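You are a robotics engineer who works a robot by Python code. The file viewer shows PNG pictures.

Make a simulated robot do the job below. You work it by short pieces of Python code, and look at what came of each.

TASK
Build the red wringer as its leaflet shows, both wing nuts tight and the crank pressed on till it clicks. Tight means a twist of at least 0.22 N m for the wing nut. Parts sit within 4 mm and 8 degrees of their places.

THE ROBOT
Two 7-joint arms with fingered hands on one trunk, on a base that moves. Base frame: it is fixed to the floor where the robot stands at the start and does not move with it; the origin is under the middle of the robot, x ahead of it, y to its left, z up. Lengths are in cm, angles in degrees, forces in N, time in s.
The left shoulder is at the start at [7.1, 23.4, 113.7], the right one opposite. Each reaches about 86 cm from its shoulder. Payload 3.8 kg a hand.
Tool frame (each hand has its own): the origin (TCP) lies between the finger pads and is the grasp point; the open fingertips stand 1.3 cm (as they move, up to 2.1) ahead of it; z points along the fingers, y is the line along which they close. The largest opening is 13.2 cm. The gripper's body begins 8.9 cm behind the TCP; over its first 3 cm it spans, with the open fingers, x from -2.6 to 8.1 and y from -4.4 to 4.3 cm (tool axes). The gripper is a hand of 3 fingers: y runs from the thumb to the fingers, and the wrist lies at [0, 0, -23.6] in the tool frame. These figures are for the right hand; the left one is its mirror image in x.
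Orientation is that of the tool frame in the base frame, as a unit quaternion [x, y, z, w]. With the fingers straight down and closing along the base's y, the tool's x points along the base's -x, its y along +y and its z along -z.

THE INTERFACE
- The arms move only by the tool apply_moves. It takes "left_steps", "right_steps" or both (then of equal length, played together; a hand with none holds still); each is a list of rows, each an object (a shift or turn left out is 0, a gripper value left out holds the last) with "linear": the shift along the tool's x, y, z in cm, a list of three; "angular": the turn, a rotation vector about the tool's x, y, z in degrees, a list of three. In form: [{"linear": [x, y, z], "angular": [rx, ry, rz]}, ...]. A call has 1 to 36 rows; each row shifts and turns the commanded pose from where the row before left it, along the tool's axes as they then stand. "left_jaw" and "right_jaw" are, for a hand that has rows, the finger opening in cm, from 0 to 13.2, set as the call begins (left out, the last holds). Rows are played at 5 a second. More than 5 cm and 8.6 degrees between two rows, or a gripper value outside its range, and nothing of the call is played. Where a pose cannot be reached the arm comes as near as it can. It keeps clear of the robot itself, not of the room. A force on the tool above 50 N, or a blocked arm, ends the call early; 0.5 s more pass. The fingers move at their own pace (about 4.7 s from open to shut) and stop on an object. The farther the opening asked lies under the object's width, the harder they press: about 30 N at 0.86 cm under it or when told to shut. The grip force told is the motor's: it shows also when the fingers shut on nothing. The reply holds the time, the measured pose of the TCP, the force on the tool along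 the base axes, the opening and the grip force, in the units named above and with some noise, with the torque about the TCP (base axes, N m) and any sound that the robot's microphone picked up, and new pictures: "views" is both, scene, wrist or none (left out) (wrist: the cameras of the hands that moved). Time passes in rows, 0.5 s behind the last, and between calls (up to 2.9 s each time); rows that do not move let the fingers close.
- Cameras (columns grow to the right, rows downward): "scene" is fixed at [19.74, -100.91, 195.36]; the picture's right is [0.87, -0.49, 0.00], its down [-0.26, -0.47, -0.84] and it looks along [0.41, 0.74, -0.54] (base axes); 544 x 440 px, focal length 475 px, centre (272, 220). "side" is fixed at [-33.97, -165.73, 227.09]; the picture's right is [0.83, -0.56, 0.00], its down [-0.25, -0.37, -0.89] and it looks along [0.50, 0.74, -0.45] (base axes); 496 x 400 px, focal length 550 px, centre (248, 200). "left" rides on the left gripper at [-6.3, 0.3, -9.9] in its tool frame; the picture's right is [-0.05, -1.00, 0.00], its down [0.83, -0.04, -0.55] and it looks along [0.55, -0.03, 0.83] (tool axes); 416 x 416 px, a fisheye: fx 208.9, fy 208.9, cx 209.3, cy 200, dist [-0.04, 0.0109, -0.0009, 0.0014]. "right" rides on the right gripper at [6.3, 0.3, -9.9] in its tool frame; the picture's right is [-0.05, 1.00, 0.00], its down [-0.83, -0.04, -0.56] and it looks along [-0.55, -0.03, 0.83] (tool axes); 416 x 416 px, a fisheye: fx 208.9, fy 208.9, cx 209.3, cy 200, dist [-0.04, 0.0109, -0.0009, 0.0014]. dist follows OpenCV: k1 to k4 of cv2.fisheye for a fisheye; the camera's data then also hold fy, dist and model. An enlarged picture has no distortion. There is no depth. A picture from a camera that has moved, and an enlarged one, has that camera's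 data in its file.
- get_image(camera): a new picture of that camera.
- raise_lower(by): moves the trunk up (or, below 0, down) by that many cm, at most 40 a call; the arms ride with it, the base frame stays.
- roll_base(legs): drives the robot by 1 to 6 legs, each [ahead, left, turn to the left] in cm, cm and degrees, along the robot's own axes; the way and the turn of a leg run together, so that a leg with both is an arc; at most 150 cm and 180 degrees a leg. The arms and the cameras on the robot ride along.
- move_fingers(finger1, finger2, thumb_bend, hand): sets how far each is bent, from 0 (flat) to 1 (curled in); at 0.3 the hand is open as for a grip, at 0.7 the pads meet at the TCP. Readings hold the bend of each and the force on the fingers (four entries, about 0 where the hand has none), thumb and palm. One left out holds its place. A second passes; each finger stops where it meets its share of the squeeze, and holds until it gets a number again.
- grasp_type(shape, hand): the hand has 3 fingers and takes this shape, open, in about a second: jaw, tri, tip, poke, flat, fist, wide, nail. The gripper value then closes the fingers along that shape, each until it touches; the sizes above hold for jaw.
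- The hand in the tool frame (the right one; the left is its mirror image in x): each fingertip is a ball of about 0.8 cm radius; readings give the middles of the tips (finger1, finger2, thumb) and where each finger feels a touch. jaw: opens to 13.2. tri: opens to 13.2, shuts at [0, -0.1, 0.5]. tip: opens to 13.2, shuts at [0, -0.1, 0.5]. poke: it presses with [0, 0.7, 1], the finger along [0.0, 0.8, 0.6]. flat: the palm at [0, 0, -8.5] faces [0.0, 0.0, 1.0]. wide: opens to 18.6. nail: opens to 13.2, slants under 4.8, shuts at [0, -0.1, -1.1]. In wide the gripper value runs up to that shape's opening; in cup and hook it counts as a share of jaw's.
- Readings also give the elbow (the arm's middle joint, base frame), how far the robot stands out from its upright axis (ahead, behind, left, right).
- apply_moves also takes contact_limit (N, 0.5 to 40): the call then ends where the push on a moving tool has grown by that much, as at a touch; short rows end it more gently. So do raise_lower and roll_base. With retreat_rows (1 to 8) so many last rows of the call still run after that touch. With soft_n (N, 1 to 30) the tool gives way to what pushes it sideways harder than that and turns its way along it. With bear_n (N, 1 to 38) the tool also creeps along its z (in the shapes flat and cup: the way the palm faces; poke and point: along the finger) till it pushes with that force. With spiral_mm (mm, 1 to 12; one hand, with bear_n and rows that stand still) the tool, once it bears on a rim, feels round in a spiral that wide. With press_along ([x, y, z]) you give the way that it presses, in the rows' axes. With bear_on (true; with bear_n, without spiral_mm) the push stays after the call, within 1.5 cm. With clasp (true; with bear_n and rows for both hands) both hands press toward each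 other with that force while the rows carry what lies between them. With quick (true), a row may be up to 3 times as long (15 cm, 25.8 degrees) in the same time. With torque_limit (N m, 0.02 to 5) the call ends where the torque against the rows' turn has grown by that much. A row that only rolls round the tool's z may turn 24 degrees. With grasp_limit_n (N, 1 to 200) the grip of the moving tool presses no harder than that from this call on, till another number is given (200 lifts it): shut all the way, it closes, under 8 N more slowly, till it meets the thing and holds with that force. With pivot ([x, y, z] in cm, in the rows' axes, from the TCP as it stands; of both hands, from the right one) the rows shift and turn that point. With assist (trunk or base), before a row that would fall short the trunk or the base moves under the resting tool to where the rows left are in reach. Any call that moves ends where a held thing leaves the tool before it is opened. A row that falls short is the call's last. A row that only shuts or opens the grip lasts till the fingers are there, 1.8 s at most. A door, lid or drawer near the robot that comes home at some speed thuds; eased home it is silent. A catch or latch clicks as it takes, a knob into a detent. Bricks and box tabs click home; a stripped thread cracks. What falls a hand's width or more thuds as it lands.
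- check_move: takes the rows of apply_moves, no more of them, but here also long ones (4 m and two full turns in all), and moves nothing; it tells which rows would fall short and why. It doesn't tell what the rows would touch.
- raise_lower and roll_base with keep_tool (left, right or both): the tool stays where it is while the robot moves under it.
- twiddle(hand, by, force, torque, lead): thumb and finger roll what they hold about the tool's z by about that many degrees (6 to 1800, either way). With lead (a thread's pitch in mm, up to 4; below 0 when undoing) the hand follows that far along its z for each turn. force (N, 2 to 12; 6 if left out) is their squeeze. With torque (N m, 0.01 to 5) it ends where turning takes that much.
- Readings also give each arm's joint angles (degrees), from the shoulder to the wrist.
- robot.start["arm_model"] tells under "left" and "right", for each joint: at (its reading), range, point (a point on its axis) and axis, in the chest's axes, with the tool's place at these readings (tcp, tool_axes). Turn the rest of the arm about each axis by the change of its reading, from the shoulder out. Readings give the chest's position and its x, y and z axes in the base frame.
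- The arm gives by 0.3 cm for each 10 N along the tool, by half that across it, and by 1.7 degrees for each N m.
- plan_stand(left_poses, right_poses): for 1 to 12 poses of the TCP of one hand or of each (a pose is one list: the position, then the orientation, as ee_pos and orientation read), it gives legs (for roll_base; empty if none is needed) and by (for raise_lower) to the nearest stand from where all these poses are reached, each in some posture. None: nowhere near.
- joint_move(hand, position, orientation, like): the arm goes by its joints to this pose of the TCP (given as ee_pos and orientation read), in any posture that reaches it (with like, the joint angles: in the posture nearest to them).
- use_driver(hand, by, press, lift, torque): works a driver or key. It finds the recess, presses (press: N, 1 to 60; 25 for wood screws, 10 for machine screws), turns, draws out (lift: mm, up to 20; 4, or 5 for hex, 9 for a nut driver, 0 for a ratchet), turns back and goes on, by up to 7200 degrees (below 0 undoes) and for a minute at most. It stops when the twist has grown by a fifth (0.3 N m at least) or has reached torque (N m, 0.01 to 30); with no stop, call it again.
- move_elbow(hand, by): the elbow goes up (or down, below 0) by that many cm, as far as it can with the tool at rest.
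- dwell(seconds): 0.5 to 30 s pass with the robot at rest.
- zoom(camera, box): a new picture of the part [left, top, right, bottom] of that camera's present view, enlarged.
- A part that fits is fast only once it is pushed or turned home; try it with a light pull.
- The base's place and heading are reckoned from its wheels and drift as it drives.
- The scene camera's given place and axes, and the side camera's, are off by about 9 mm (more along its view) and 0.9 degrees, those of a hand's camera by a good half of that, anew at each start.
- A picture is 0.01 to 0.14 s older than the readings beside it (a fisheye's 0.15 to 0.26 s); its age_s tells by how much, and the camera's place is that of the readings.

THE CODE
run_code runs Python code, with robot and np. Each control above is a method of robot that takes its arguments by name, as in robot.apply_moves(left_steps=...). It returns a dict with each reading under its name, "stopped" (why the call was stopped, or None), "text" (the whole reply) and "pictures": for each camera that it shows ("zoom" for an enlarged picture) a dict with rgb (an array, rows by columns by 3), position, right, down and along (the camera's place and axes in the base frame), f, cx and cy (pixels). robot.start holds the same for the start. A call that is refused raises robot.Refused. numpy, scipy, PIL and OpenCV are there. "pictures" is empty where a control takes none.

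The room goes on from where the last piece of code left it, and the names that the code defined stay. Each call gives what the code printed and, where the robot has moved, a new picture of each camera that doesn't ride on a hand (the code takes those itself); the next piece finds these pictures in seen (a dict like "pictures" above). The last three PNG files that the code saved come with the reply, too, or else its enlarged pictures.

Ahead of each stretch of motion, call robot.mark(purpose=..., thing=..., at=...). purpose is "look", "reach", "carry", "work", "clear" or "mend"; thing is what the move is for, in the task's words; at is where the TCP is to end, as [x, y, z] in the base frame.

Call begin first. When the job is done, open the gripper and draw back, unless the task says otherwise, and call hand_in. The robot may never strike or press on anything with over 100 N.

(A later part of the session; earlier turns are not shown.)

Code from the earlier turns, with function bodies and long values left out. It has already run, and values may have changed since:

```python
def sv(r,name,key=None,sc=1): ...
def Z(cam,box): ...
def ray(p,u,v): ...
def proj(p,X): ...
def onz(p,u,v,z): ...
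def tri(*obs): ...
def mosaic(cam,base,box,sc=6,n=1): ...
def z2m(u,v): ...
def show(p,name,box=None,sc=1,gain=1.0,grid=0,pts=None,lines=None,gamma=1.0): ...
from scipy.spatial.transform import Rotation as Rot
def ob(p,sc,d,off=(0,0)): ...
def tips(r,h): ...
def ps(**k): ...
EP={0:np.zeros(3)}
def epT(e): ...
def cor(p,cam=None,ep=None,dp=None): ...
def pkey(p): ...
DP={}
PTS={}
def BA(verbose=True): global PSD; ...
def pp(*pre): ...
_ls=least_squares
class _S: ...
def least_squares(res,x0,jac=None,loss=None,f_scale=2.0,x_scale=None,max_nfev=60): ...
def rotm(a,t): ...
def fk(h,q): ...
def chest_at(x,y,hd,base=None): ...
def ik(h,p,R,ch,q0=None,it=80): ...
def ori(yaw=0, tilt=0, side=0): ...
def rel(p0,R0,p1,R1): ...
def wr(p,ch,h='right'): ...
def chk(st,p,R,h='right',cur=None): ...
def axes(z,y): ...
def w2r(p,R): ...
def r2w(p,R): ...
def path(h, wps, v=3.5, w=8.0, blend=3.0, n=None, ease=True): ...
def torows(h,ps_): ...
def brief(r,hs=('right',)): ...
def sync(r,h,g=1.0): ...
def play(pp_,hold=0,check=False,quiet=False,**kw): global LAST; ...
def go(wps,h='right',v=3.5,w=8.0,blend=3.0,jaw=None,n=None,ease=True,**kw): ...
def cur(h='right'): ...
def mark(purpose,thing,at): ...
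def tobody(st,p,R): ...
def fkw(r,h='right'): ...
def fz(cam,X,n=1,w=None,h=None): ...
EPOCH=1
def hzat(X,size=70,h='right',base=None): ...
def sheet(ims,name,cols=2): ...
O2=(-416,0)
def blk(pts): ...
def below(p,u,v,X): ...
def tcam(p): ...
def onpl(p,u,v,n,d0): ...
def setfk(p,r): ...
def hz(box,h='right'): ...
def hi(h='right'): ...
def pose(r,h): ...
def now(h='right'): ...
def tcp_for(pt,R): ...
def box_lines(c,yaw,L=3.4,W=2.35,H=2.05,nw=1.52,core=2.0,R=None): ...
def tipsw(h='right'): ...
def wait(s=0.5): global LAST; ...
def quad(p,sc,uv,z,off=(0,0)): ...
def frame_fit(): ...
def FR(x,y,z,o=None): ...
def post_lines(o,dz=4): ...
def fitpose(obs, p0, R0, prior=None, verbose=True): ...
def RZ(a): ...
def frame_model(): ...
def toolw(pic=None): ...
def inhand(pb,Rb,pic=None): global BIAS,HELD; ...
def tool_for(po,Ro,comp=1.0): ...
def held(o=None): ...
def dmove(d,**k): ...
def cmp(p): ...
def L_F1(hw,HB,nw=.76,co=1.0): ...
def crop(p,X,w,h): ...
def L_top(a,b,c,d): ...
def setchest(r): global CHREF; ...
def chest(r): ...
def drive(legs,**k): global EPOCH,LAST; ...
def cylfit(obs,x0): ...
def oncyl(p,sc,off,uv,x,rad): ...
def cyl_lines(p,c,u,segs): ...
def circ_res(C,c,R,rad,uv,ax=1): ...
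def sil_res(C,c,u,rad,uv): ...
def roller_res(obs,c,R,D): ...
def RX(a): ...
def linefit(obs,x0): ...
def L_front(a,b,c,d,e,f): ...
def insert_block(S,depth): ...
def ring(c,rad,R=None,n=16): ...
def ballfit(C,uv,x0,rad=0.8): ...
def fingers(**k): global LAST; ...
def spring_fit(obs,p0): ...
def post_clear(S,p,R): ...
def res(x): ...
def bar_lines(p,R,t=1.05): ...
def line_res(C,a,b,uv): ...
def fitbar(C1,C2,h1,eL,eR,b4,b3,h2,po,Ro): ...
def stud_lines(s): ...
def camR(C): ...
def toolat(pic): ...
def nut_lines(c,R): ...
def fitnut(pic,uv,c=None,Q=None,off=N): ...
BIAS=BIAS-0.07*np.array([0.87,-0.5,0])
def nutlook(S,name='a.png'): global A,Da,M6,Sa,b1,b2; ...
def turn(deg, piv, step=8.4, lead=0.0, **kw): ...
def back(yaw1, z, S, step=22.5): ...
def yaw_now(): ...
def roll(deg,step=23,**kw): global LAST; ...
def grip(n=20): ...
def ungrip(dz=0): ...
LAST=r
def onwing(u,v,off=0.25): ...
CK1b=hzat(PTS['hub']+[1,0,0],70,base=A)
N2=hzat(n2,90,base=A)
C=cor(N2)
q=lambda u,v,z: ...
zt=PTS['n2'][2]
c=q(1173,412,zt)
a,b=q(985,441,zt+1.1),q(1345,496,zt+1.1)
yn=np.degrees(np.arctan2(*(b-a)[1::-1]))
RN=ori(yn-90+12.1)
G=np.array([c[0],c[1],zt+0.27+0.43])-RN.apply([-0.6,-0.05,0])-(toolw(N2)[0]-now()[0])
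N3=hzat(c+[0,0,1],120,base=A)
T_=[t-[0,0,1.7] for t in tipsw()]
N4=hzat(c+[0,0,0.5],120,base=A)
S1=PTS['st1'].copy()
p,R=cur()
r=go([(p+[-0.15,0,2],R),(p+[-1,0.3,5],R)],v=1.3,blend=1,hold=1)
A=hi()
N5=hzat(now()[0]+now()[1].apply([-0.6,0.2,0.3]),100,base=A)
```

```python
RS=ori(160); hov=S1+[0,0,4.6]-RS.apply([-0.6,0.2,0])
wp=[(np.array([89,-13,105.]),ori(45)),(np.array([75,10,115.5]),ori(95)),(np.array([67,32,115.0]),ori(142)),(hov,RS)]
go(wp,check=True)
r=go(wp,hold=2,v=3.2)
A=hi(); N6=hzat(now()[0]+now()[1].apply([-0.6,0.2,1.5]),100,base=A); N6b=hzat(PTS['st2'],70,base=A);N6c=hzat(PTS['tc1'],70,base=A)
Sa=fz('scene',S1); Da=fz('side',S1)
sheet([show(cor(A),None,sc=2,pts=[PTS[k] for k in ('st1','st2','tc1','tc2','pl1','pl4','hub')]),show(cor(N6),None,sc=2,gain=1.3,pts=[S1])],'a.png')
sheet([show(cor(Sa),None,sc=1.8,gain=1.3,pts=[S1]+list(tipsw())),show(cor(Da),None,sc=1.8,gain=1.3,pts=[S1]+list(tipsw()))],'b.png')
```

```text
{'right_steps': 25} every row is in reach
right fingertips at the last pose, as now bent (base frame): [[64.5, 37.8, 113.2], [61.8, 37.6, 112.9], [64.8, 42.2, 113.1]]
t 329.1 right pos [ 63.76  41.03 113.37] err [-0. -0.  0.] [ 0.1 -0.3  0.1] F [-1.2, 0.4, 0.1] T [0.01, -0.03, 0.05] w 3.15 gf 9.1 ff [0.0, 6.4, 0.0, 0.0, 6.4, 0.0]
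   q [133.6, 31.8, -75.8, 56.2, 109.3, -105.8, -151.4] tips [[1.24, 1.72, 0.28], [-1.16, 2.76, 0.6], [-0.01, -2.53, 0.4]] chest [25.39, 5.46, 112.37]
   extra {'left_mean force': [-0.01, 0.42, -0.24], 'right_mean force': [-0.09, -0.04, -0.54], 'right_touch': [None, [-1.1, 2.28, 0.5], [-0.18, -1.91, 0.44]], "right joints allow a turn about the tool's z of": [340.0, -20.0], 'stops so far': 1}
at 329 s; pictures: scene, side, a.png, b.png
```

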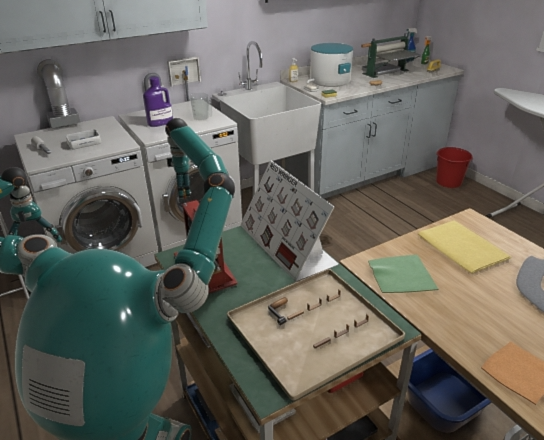

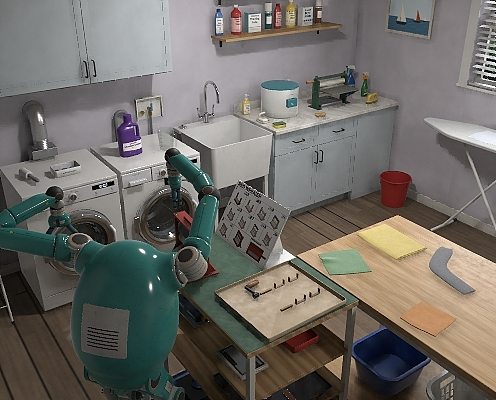

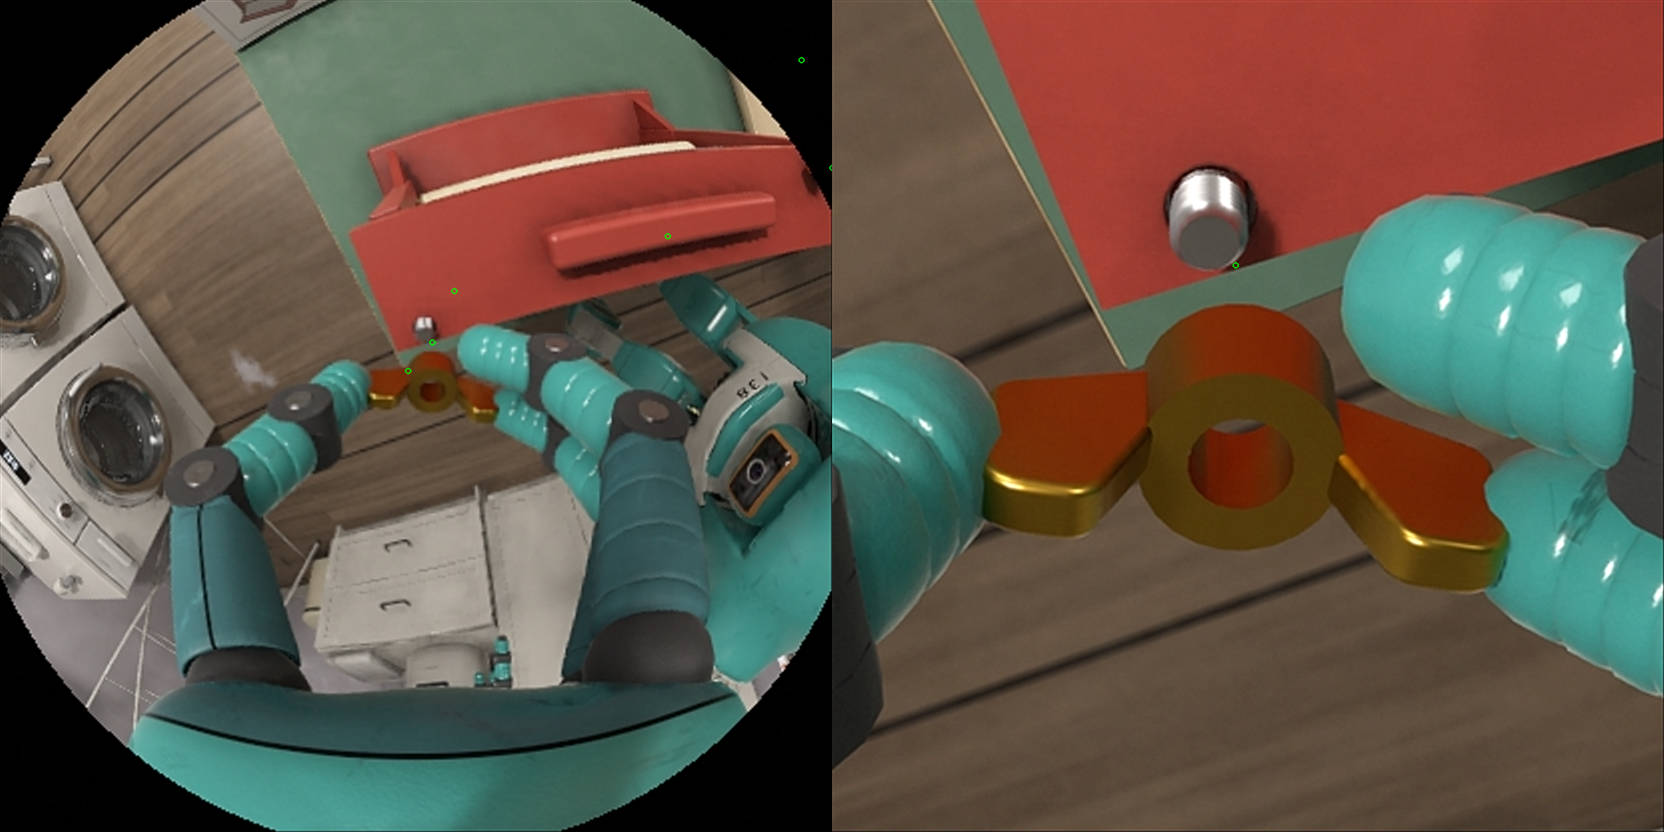

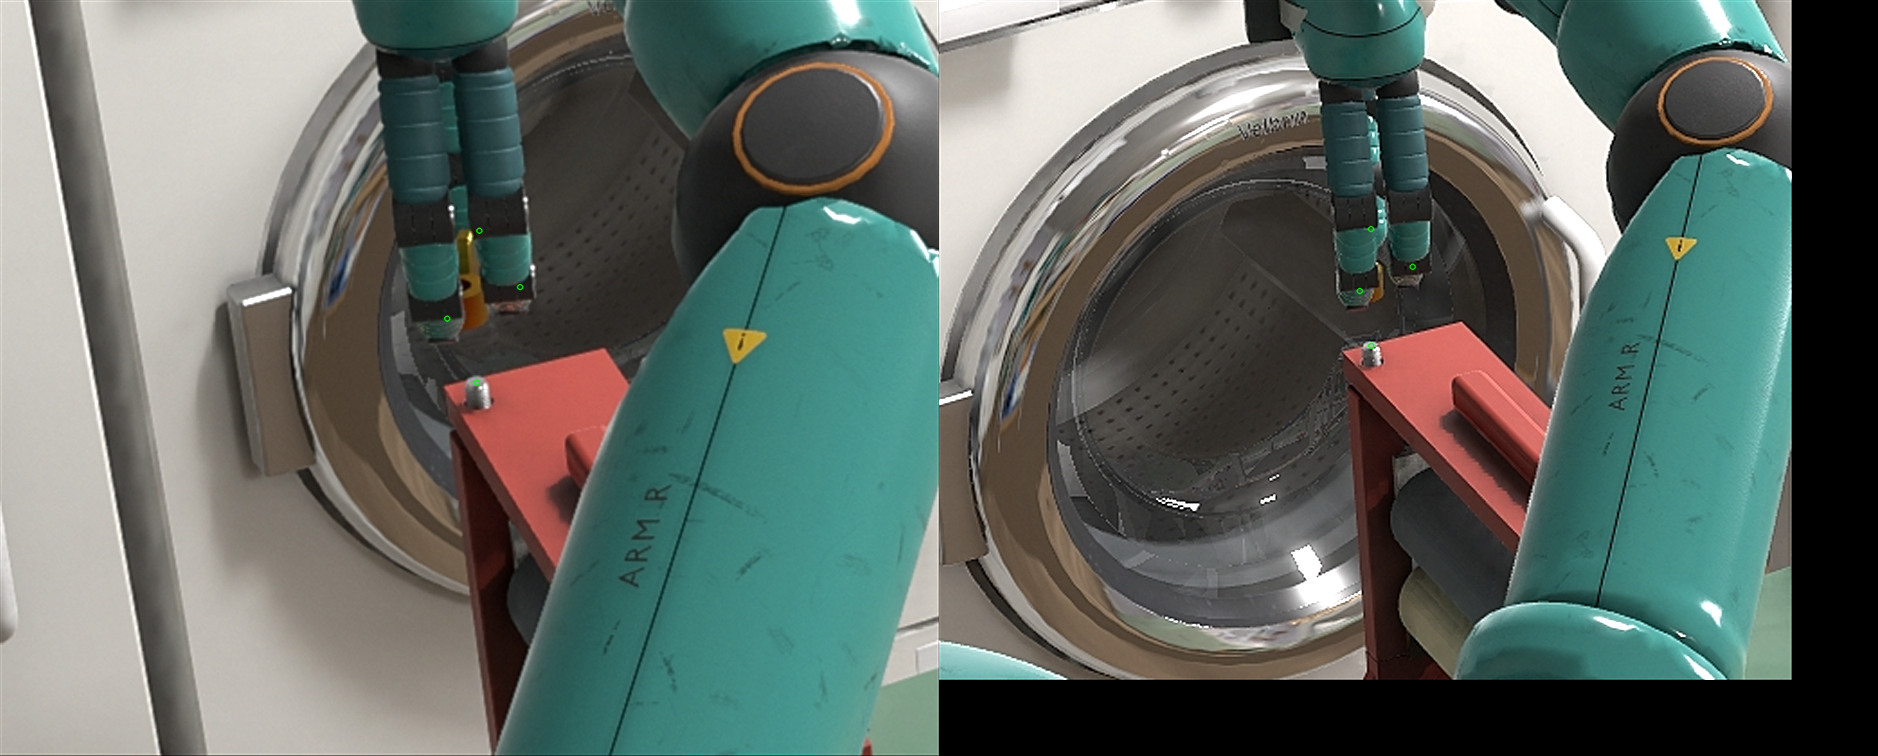

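```python
ob(N6,2,{'st1':(1210,243),'tc1':(1127,367)},O2); ob(N3,2,{'n2':(1246,379)},O2)
BA(False); print(EP[EPOCH].round(2),DP[pkey(N6)].round(2),PTS['st1'].round(2)); S1=PTS['st1'].copy()
def fitnut2(pic,bore,top,bot,bb,wings,c0,Q0,off=O2):
    C=tcam(pic); U=lambda L:np.array(L,float)/2+off
    def res(x):
        c=c0+x[:3]; Q=Rot.from_rotvec(np.radians(x[3:]))*Q0; d=Q.apply([0,0,1.2])
        return np.concatenate([circ_res(C,c,Q,0.43,U(bore),2),circ_res(C,c,Q,0.85,U(top),2),circ_res(C,c+d,Q,0.85,U(bot),2),circ_res(C,c+d,Q,0.43,U(bb),2),((proj(C,c+Q.apply([(1.55,0,-1.1),(-1.55,0,-1.1)]))-U(wings))/2).ravel(),x/np.array([.2,.2,.08,5,5,5])])
    s=_ls(res,np.zeros(6),method='lm'); print(s.fun.round(1),np.sqrt(np.diag(np.linalg.inv(s.jac.T@s.jac))).round(2))
    c,Q=c0+s.x[:3],Rot.from_rotvec(np.radians(s.x[3:]))*Q0; print(c.round(2),s.x[3:].round(1)); return c,Q
p4,R4=toolat(N4); print(R4.inv().apply(PTS['n2']-p4).round(2))
Q0=ori(18.6).inv()*ori(96.5)
cn,Qn=fitnut2(N6,[(1188,464),(1294,466),(1243,419),(1241,508)],[(1240,549),(1243,374),(1139,470),(1341,445)],[(1243,303),(1170,333),(1312,335)],[(1241,433)],[(1046,513),(1453,566)],np.array([-0.6,0.2,0.72]),Q0)
sheet([show(tcam(N6),None,sc=2,gain=1.5,lines=nut_lines(cn,Qn)),show(cor(N6),None,sc=2,lines=ring(S1,0.29)+ring(S1-[0,0,0.8],0.4),pts=[PTS['tc1']])],'a.png')
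```

```text
[-0.03  1.09  0.81] [-0.02 -0.    0.01  0.02  0.06  0.  ] [ 63.13  41.05 108.77]
[-0.57 -0.04  0.76]
[-0.5  0.3  0.1  0.3  0.5  0.6  0.5  1.8 -0.7  1.5  0.1  0.4 -0.4  0.6 -1.5  0.1  0.1 -0.1  1.1  0.2 -0.1  0.1] [0.03 0.01 0.05 0.86 0.6  1.1 ]
[-0.58  0.19  0.81] [ 1.1 -0.7  0.5]
at 329 s; pictures: a.png
```

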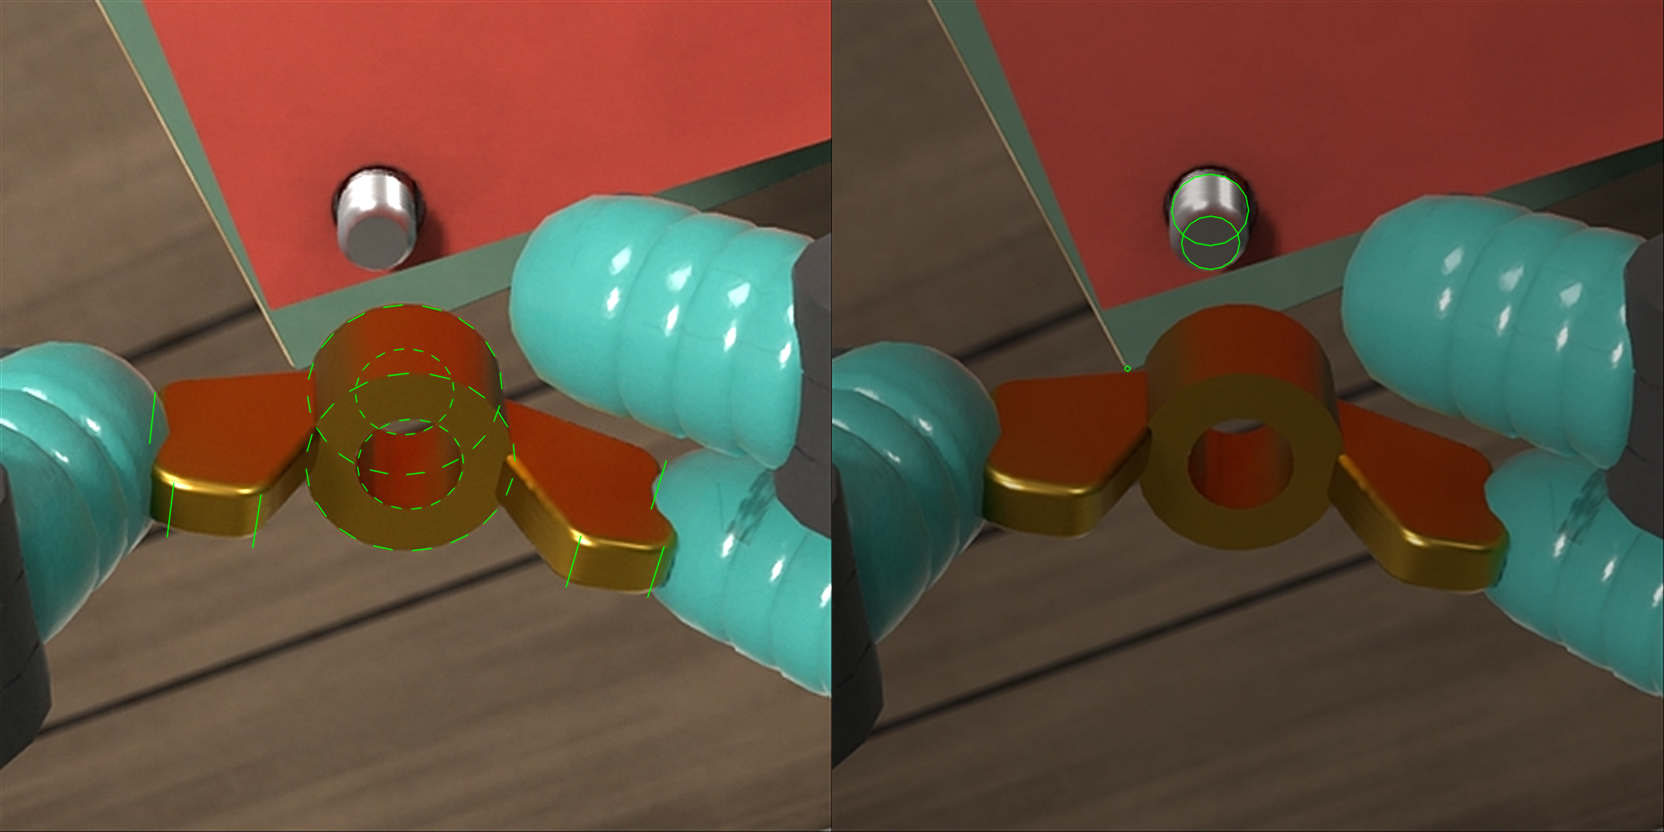

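```python
cn=np.array([-0.545,0.19,0.755]); Qn=Rot.from_rotvec(np.radians([0.7,-0.4,0.5]))*Q0
p,R=toolw(N6)
inhand(p+R.apply(cn+Qn.apply([0,0,1.2])),R*Qn,N6)
RO=ori(160)*Q0
r=go([tool_for(S1+[0,0,1.2],RO),tool_for(S1+[0,0,0.55],RO)],v=0.7,blend=0.3,hold=2,contact_limit=3)
po,Ro=held(); print((po-S1).round(2),Ro.apply([0,0,1]).round(3))
nutlook(S1)
```

```text
held [-0.55  0.18  1.95] bias [-0.03  0.    0.02]
t 330.7 right pos [ 63.73  41.03 111.37] err [-0.   -0.02  0.11] [ 0.1  0.2 -0.1] F [-0.4, 0.0, -0.4] T [0.0, -0.01, 0.0] w 3.15 gf 8.9 ff [0.0, 6.4, 0.1, 0.0, 6.5, 0.0]
   q [131.5, 31.6, -75.8, 57.0, 108.6, -104.9, -151.1] tips [[1.24, 1.72, 0.28], [-1.16, 2.76, 0.6], [-0.01, -2.53, 0.4]] chest [25.38, 5.46, 112.37]
   extra {'left_mean force': [0.25, 0.4, -0.16], 'right_mean force': [-0.03, -0.29, 0.04], 'right_touch': [None, [-0.97, 2.22, 0.43], [-0.21, -1.93, 0.44]], "right joints allow a turn about the tool's z of": [340.0, -20.0], 'stops so far': 1}
[-0.02 -0.01  0.66] [-0.008  0.001 -1.   ]
at 331 s; pictures: scene, side, a.png
```

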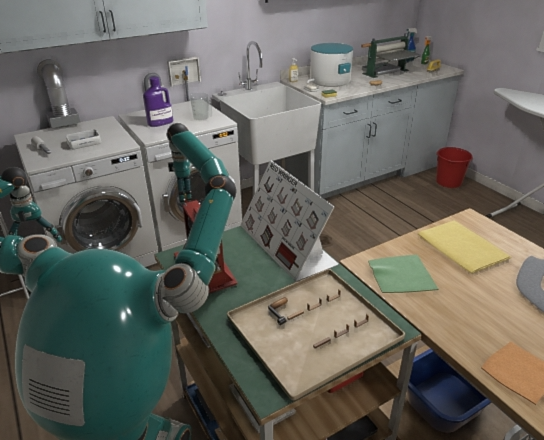

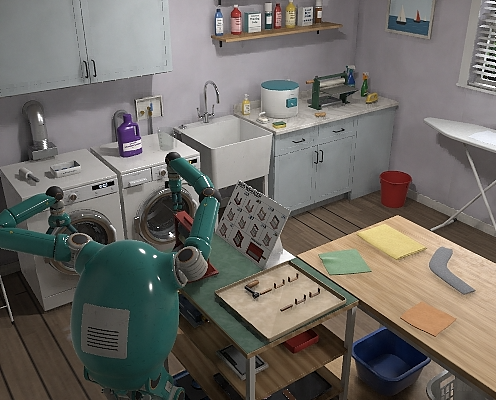

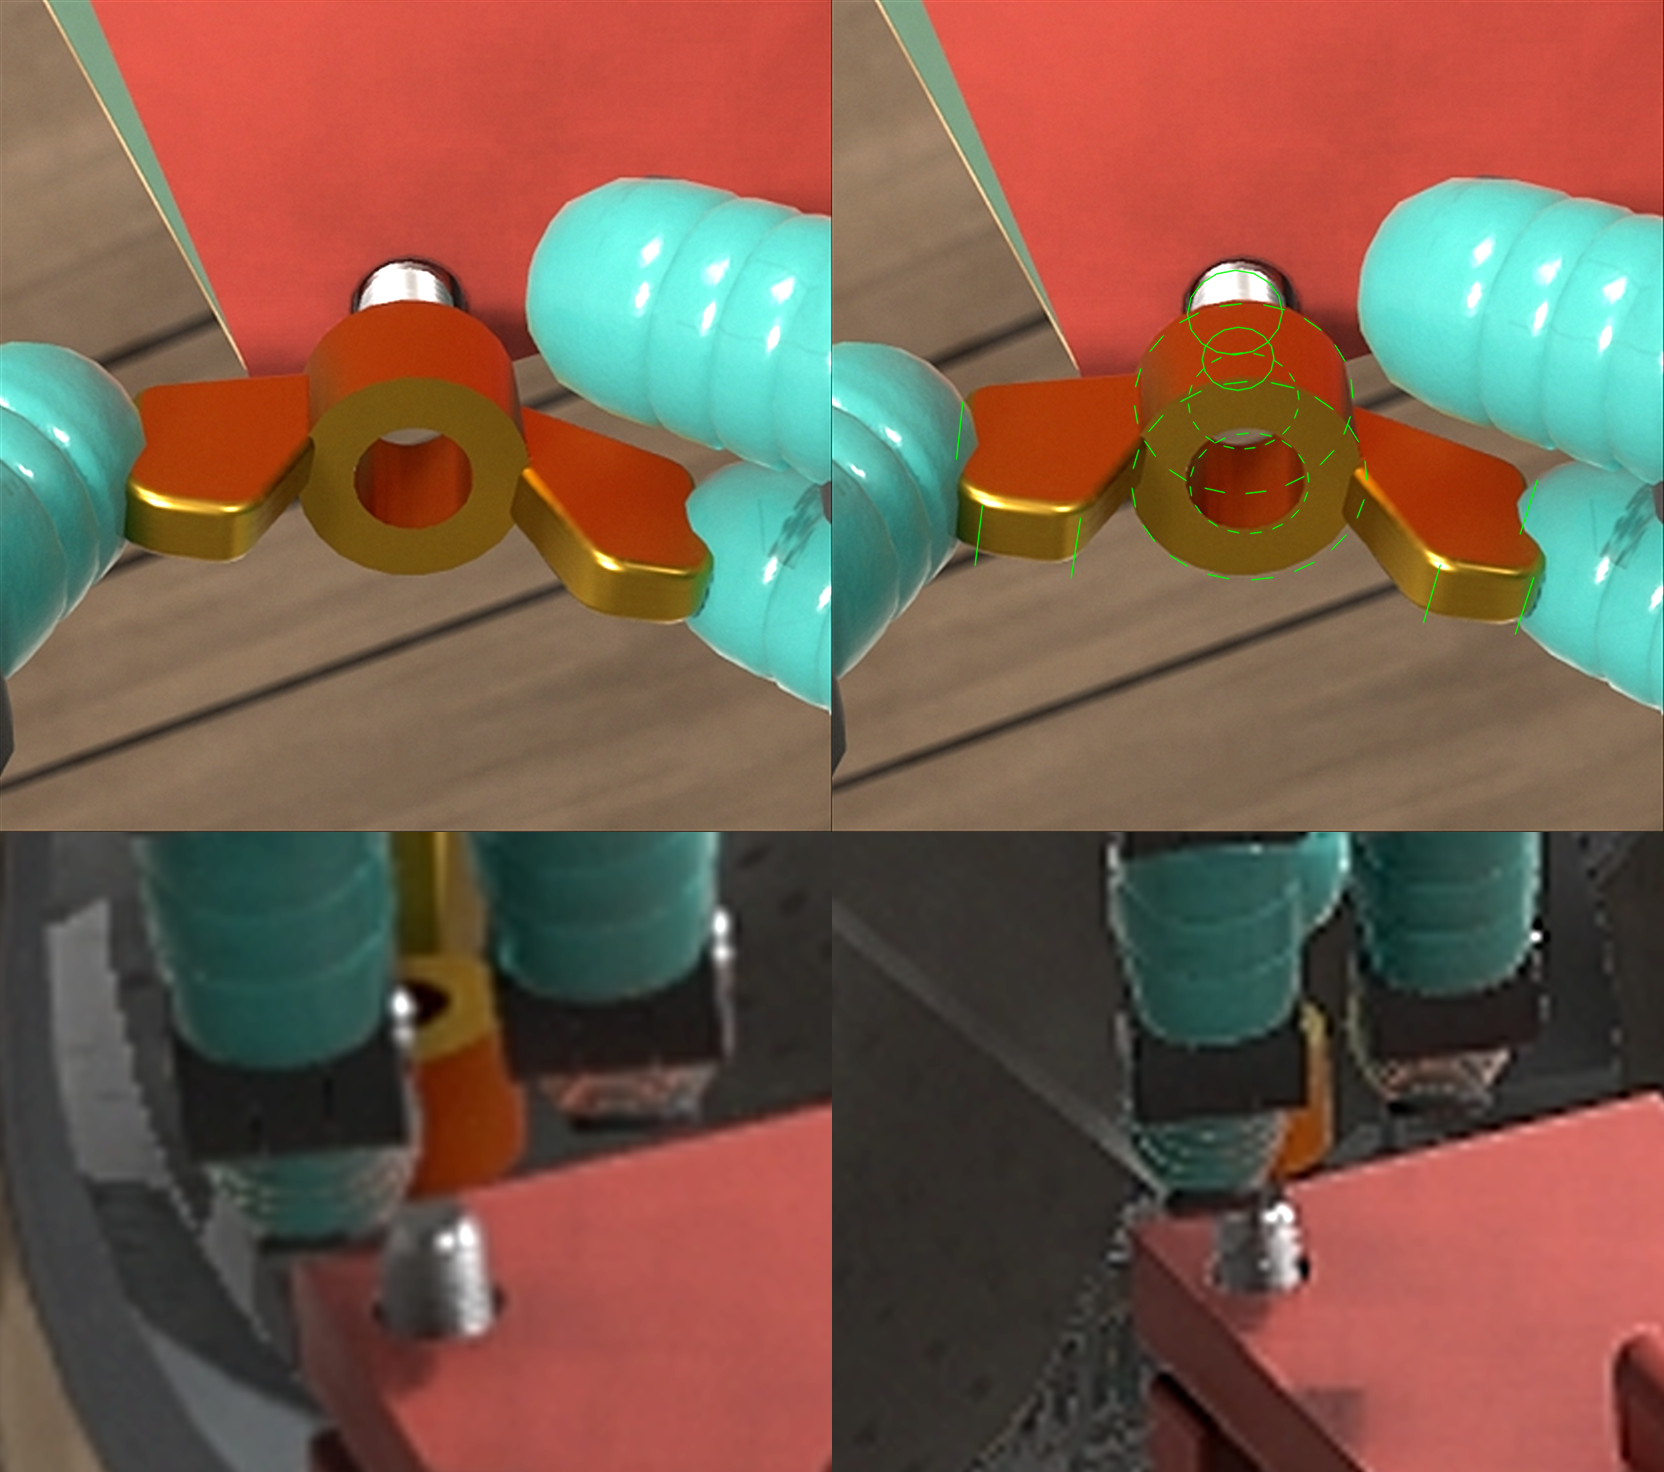

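```python
BIAS=BIAS-0.05*np.array([0.87,-0.5,0])
r=go([tool_for(S1+[0,0,0.35],RO),tool_for(S1+[0,0,-0.6],RO)],v=0.12,blend=0.02,contact_limit=2.0)
po,Ro=held(); print((po-S1).round(2),Ro.apply([0,0,1]).round(3))
nutlook(S1)
```

```text
t 333.2 right pos [ 63.75  41.06 110.54] err [-0.03  0.01  0.54] [ 0.1  0.2 -0.4] F [-0.3, 0.8, 1.0] T [0.01, 0.0, -0.04] w 3.12 gf 9.3 ff [0.0, 7.3, 0.1, 0.1, 7.6, 0.1]
   q [130.7, 31.8, -75.8, 58.4, 107.9, -104.2, -150.4] tips [[1.24, 1.72, 0.28], [-1.16, 2.76, 0.6], [0.05, -2.46, 0.52]] chest [25.37, 5.45, 112.37]
STOPPED: stopped in row 10 (right hand): the force on the tool changed by as much as was asked; the commanded pose now lies on the row's line, as far along as the tool got
   extra {'right_touch': [None, [-1.0, 2.28, 0.61], [-0.18, -1.9, 0.45]], "right joints allow a turn about the tool's z of": [340.0, -20.0], 'stops so far': 1, 'stopped in row 10 (right hand)': "the force on the tool changed by as much as was asked; the commanded pose now lies on the row's line, as far along as the tool got"}
[-0.03  0.03 -0.17] [-0. -0. -1.]
at 333 s; pictures: scene, side, a.png
```

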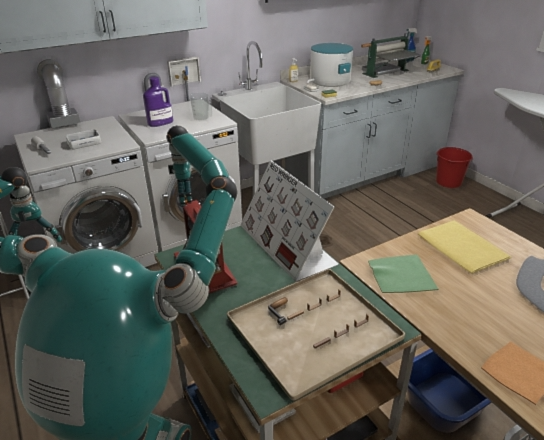

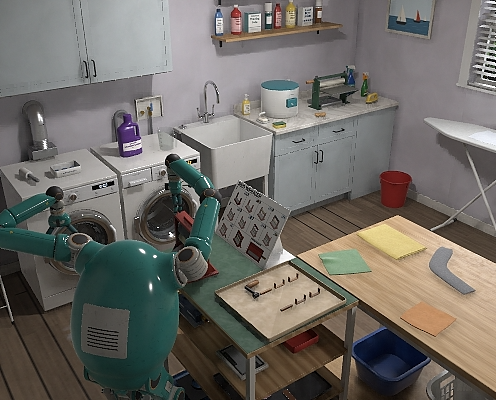

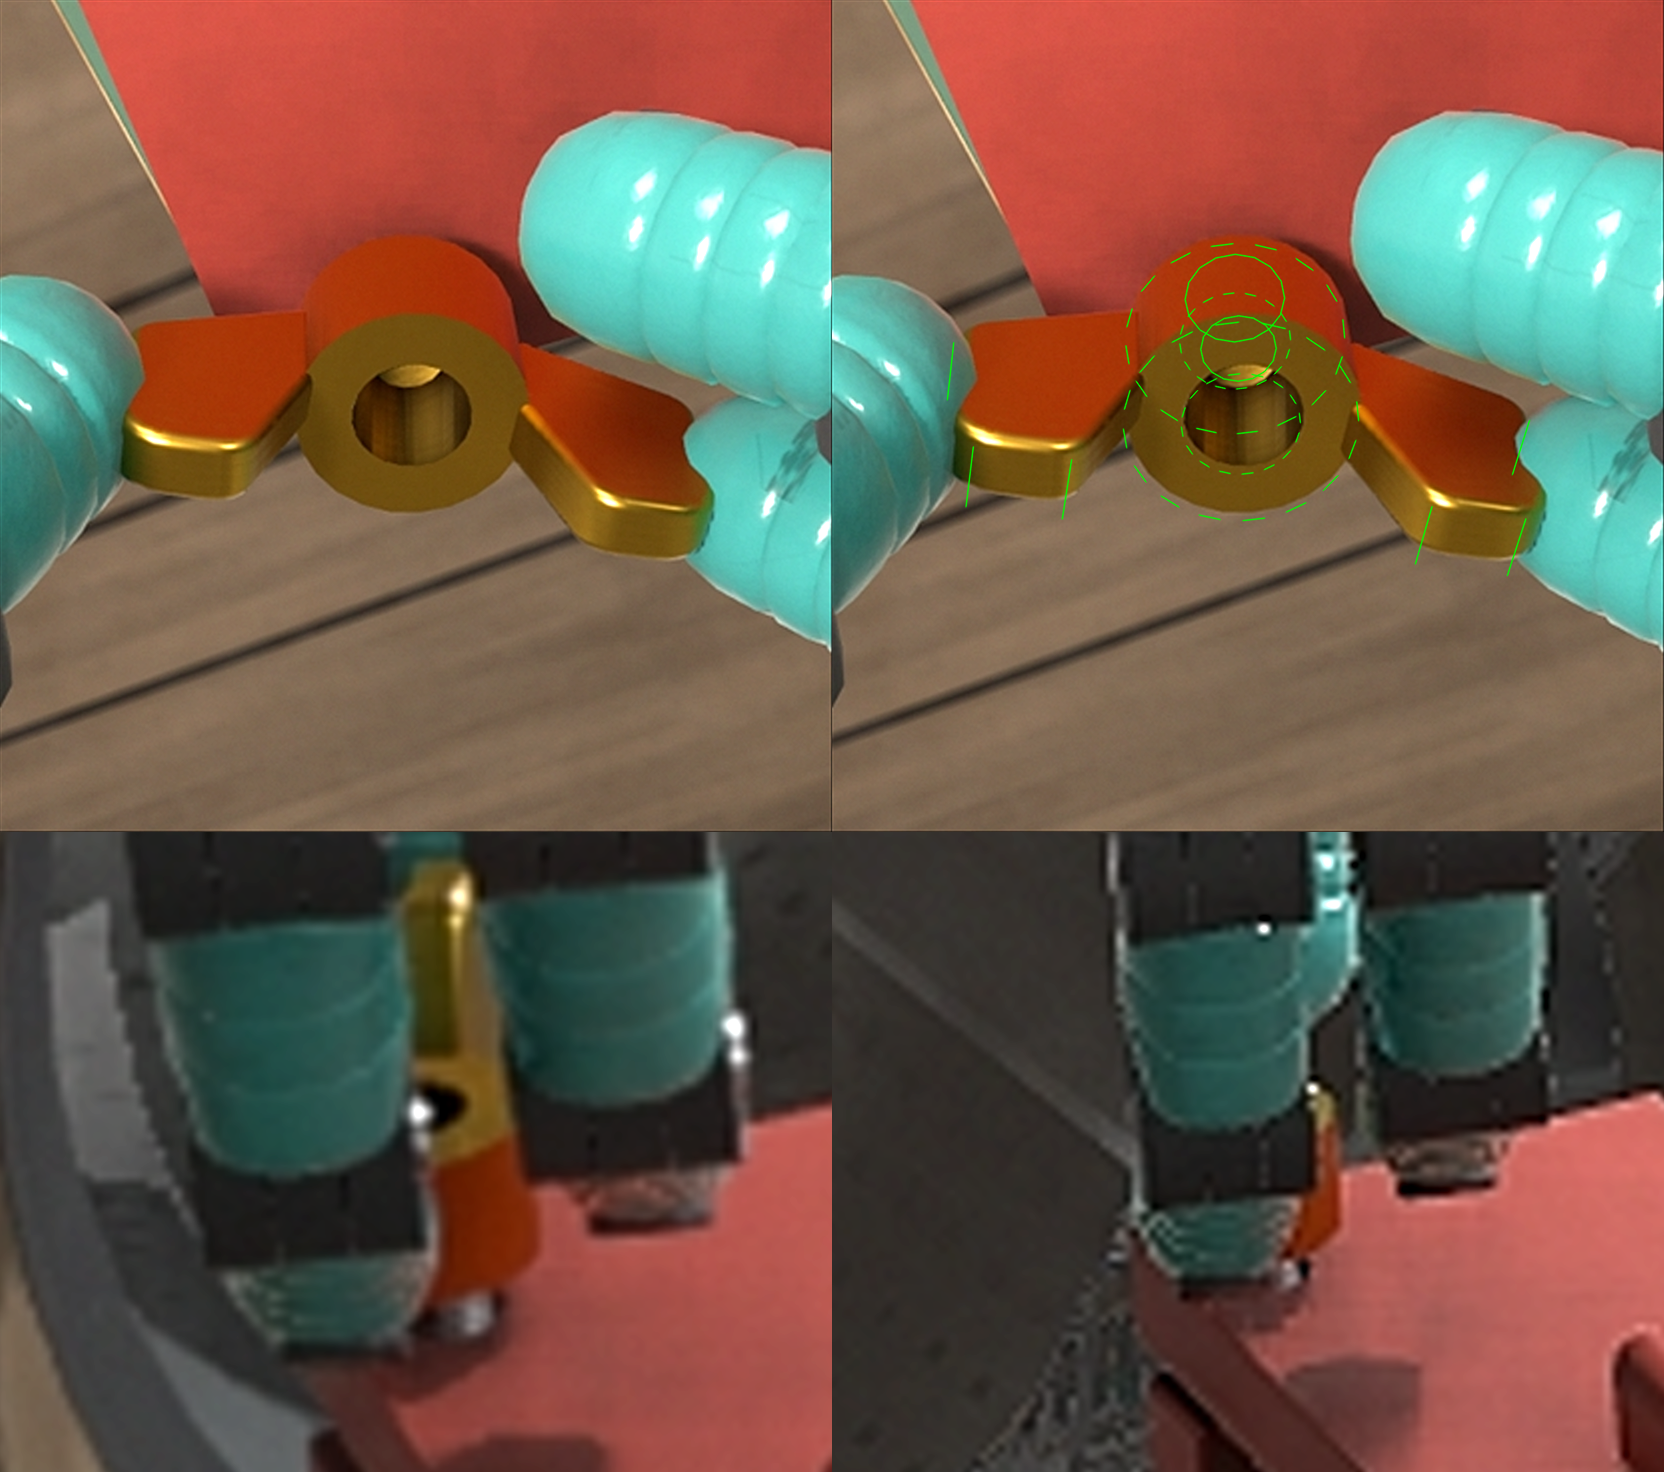

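```python
PIV=np.array([-0.53,0.19,1.95])
turn(300,PIV,check=True)
mark('work','wing nut',cur()[0]-[0,0,1.1])
r=turn(150,PIV,bear_n=2.5,torque_limit=0.12)
po,Ro=held(); print((po-S1).round(2),Ro.apply([0,0,1]).round(3))
nutlook(S1)
```

```text
{'right_steps': 36} every row is in reach
right fingertips at the last pose, as now bent (base frame): [[65.9, 40.0, 110.3], [64.8, 37.6, 110.0], [62.3, 42.5, 110.0]]
t 337.3 right pos [ 62.72  40.63 110.42] err [-0.01 -0.1  -0.12] [ 0.2 -0.3  0.4] F [-0.5, 1.7, 2.8] T [0.02, -0.02, 0.08] w 3.08 gf 9.0 ff [0.0, 8.2, 0.1, 0.0, 6.7, 0.1]
   q [132.5, 34.6, -79.6, 64.1, 112.1, -99.7, 1.8] tips [[1.24, 1.72, 0.28], [-1.17, 2.92, 0.65], [0.01, -2.42, 0.39]] chest [25.36, 5.46, 112.37]
   extra {'right_touch': [None, [-0.95, 2.31, 0.59], [-0.08, -1.81, 0.46]], "right joints allow a turn about the tool's z of": [190.0, -170.0], 'stops so far': 1}
[ 0.02 -0.09 -0.29] [ 0.005  0.003 -1.   ]
at 337 s; pictures: scene, side, a.png
```

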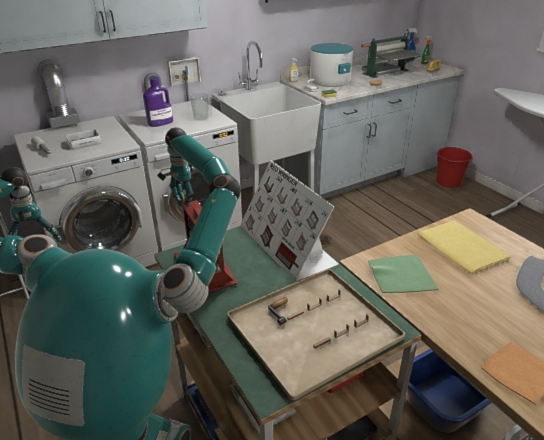

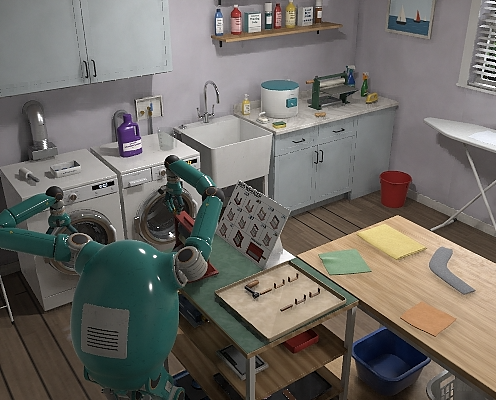

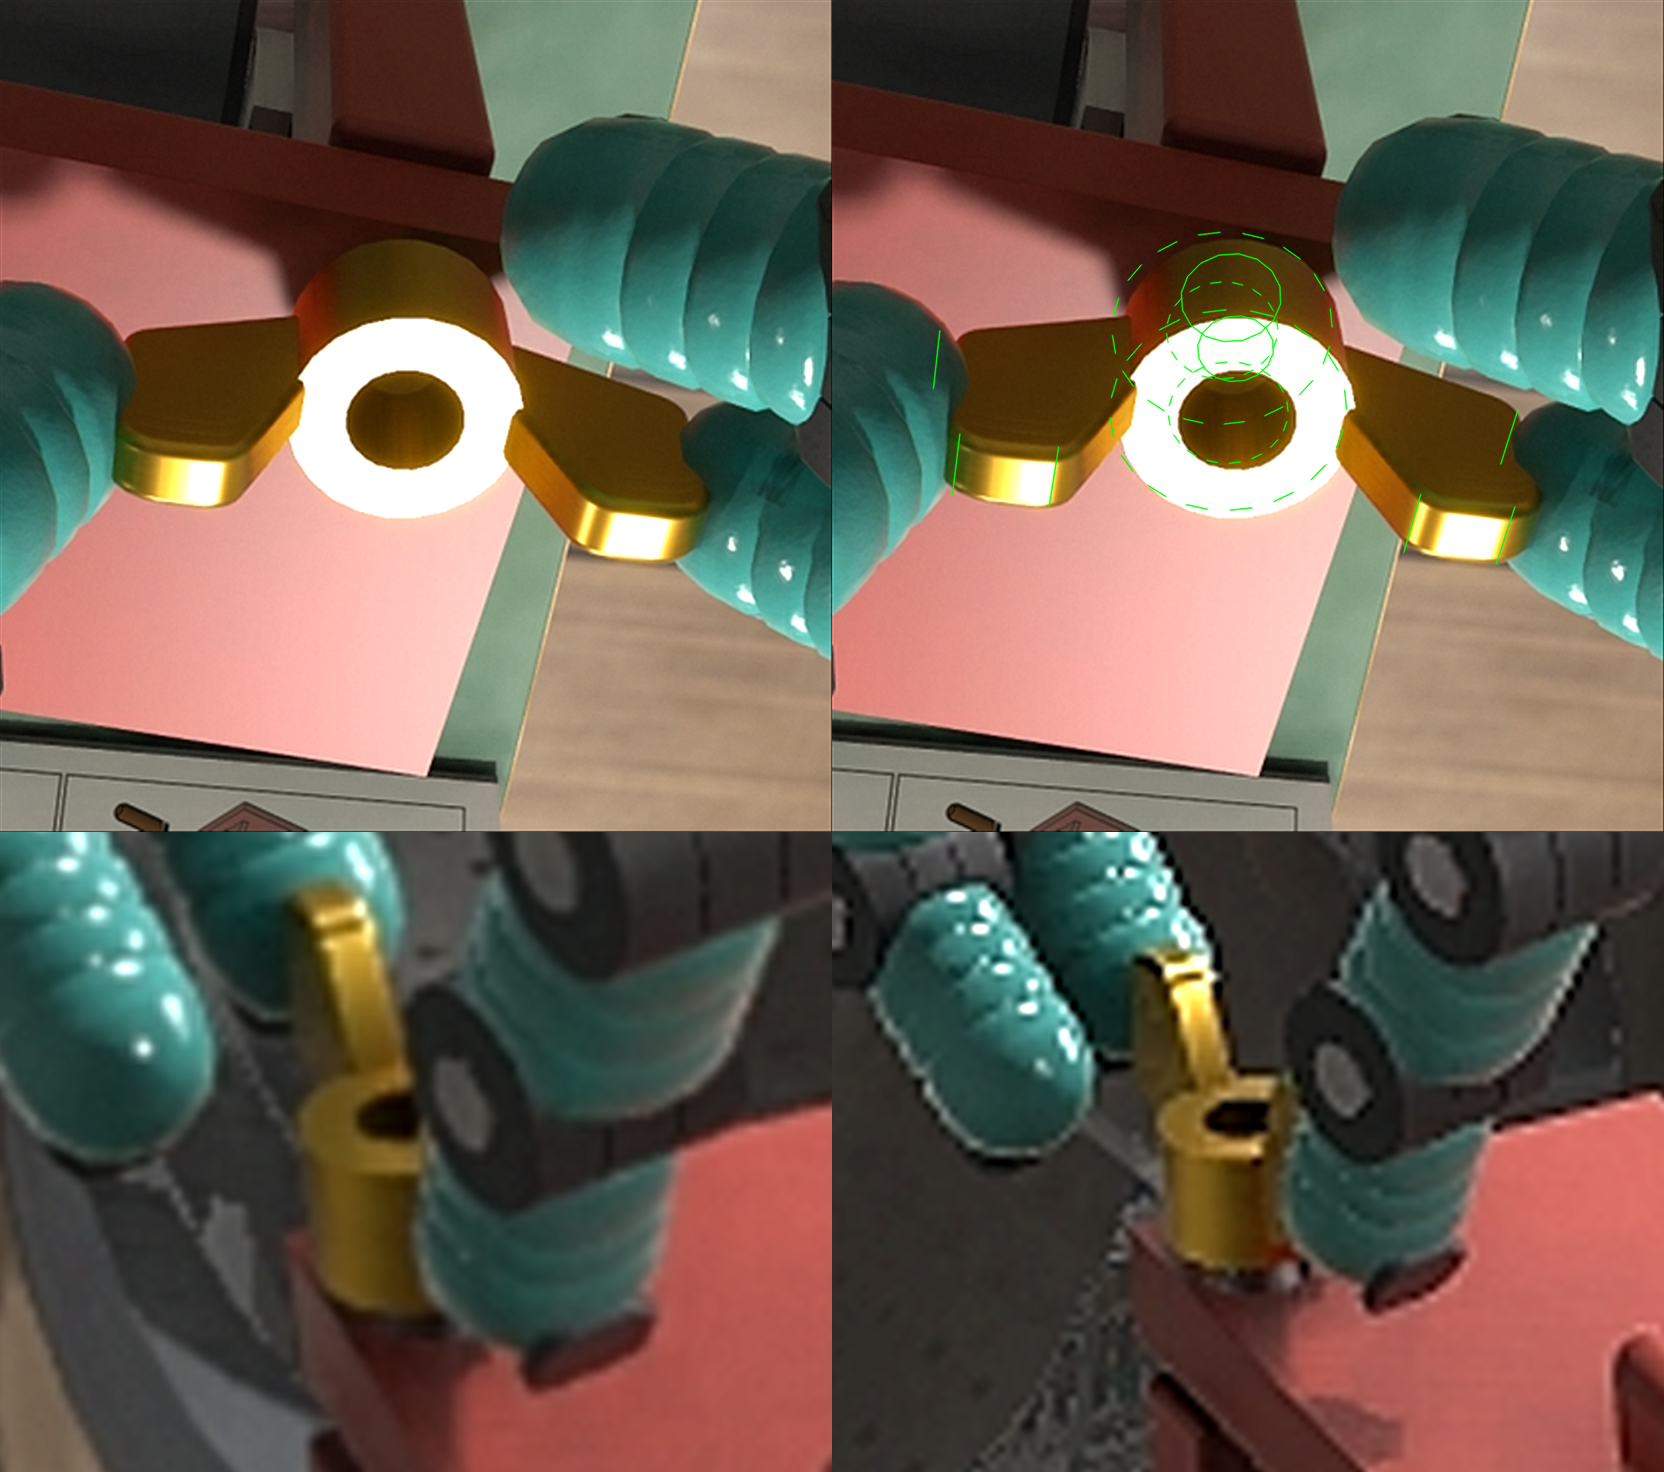

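```python
PIV=np.array([-0.55,0.25,1.95])
r=turn(150,PIV,bear_n=2.5,torque_limit=0.12)
po,Ro=held(); print((po-S1).round(2),Ro.apply([0,0,1]).round(3))
nutlook(S1)
```

```text
t 341.4 right pos [ 63.38  41.52 110.35] err [-0.06 -0.05 -0.08] [ 0.1  0.3 -0.1] F [-0.9, 1.3, 1.8] T [-0.01, 0.04, 0.05] w 3.09 gf 9.2 ff [0.0, 6.7, 0.0, 0.0, 8.2, 0.0]
   q [136.5, 31.9, -88.4, 58.2, 117.8, -97.7, 147.1] tips [[1.24, 1.72, 0.28], [-1.27, 2.84, 0.58], [0.03, -2.47, 0.54]] chest [25.37, 5.46, 112.37]
   extra {'right_touch': [None, [-0.95, 2.29, 0.61], [-0.08, -1.85, 0.47]], "right joints allow a turn about the tool's z of": [30.0, -320.0], 'stops so far': 1}
[-0.12 -0.01 -0.36] [-0.007 -0.004 -1.   ]
at 341 s; pictures: scene, side, a.png
```

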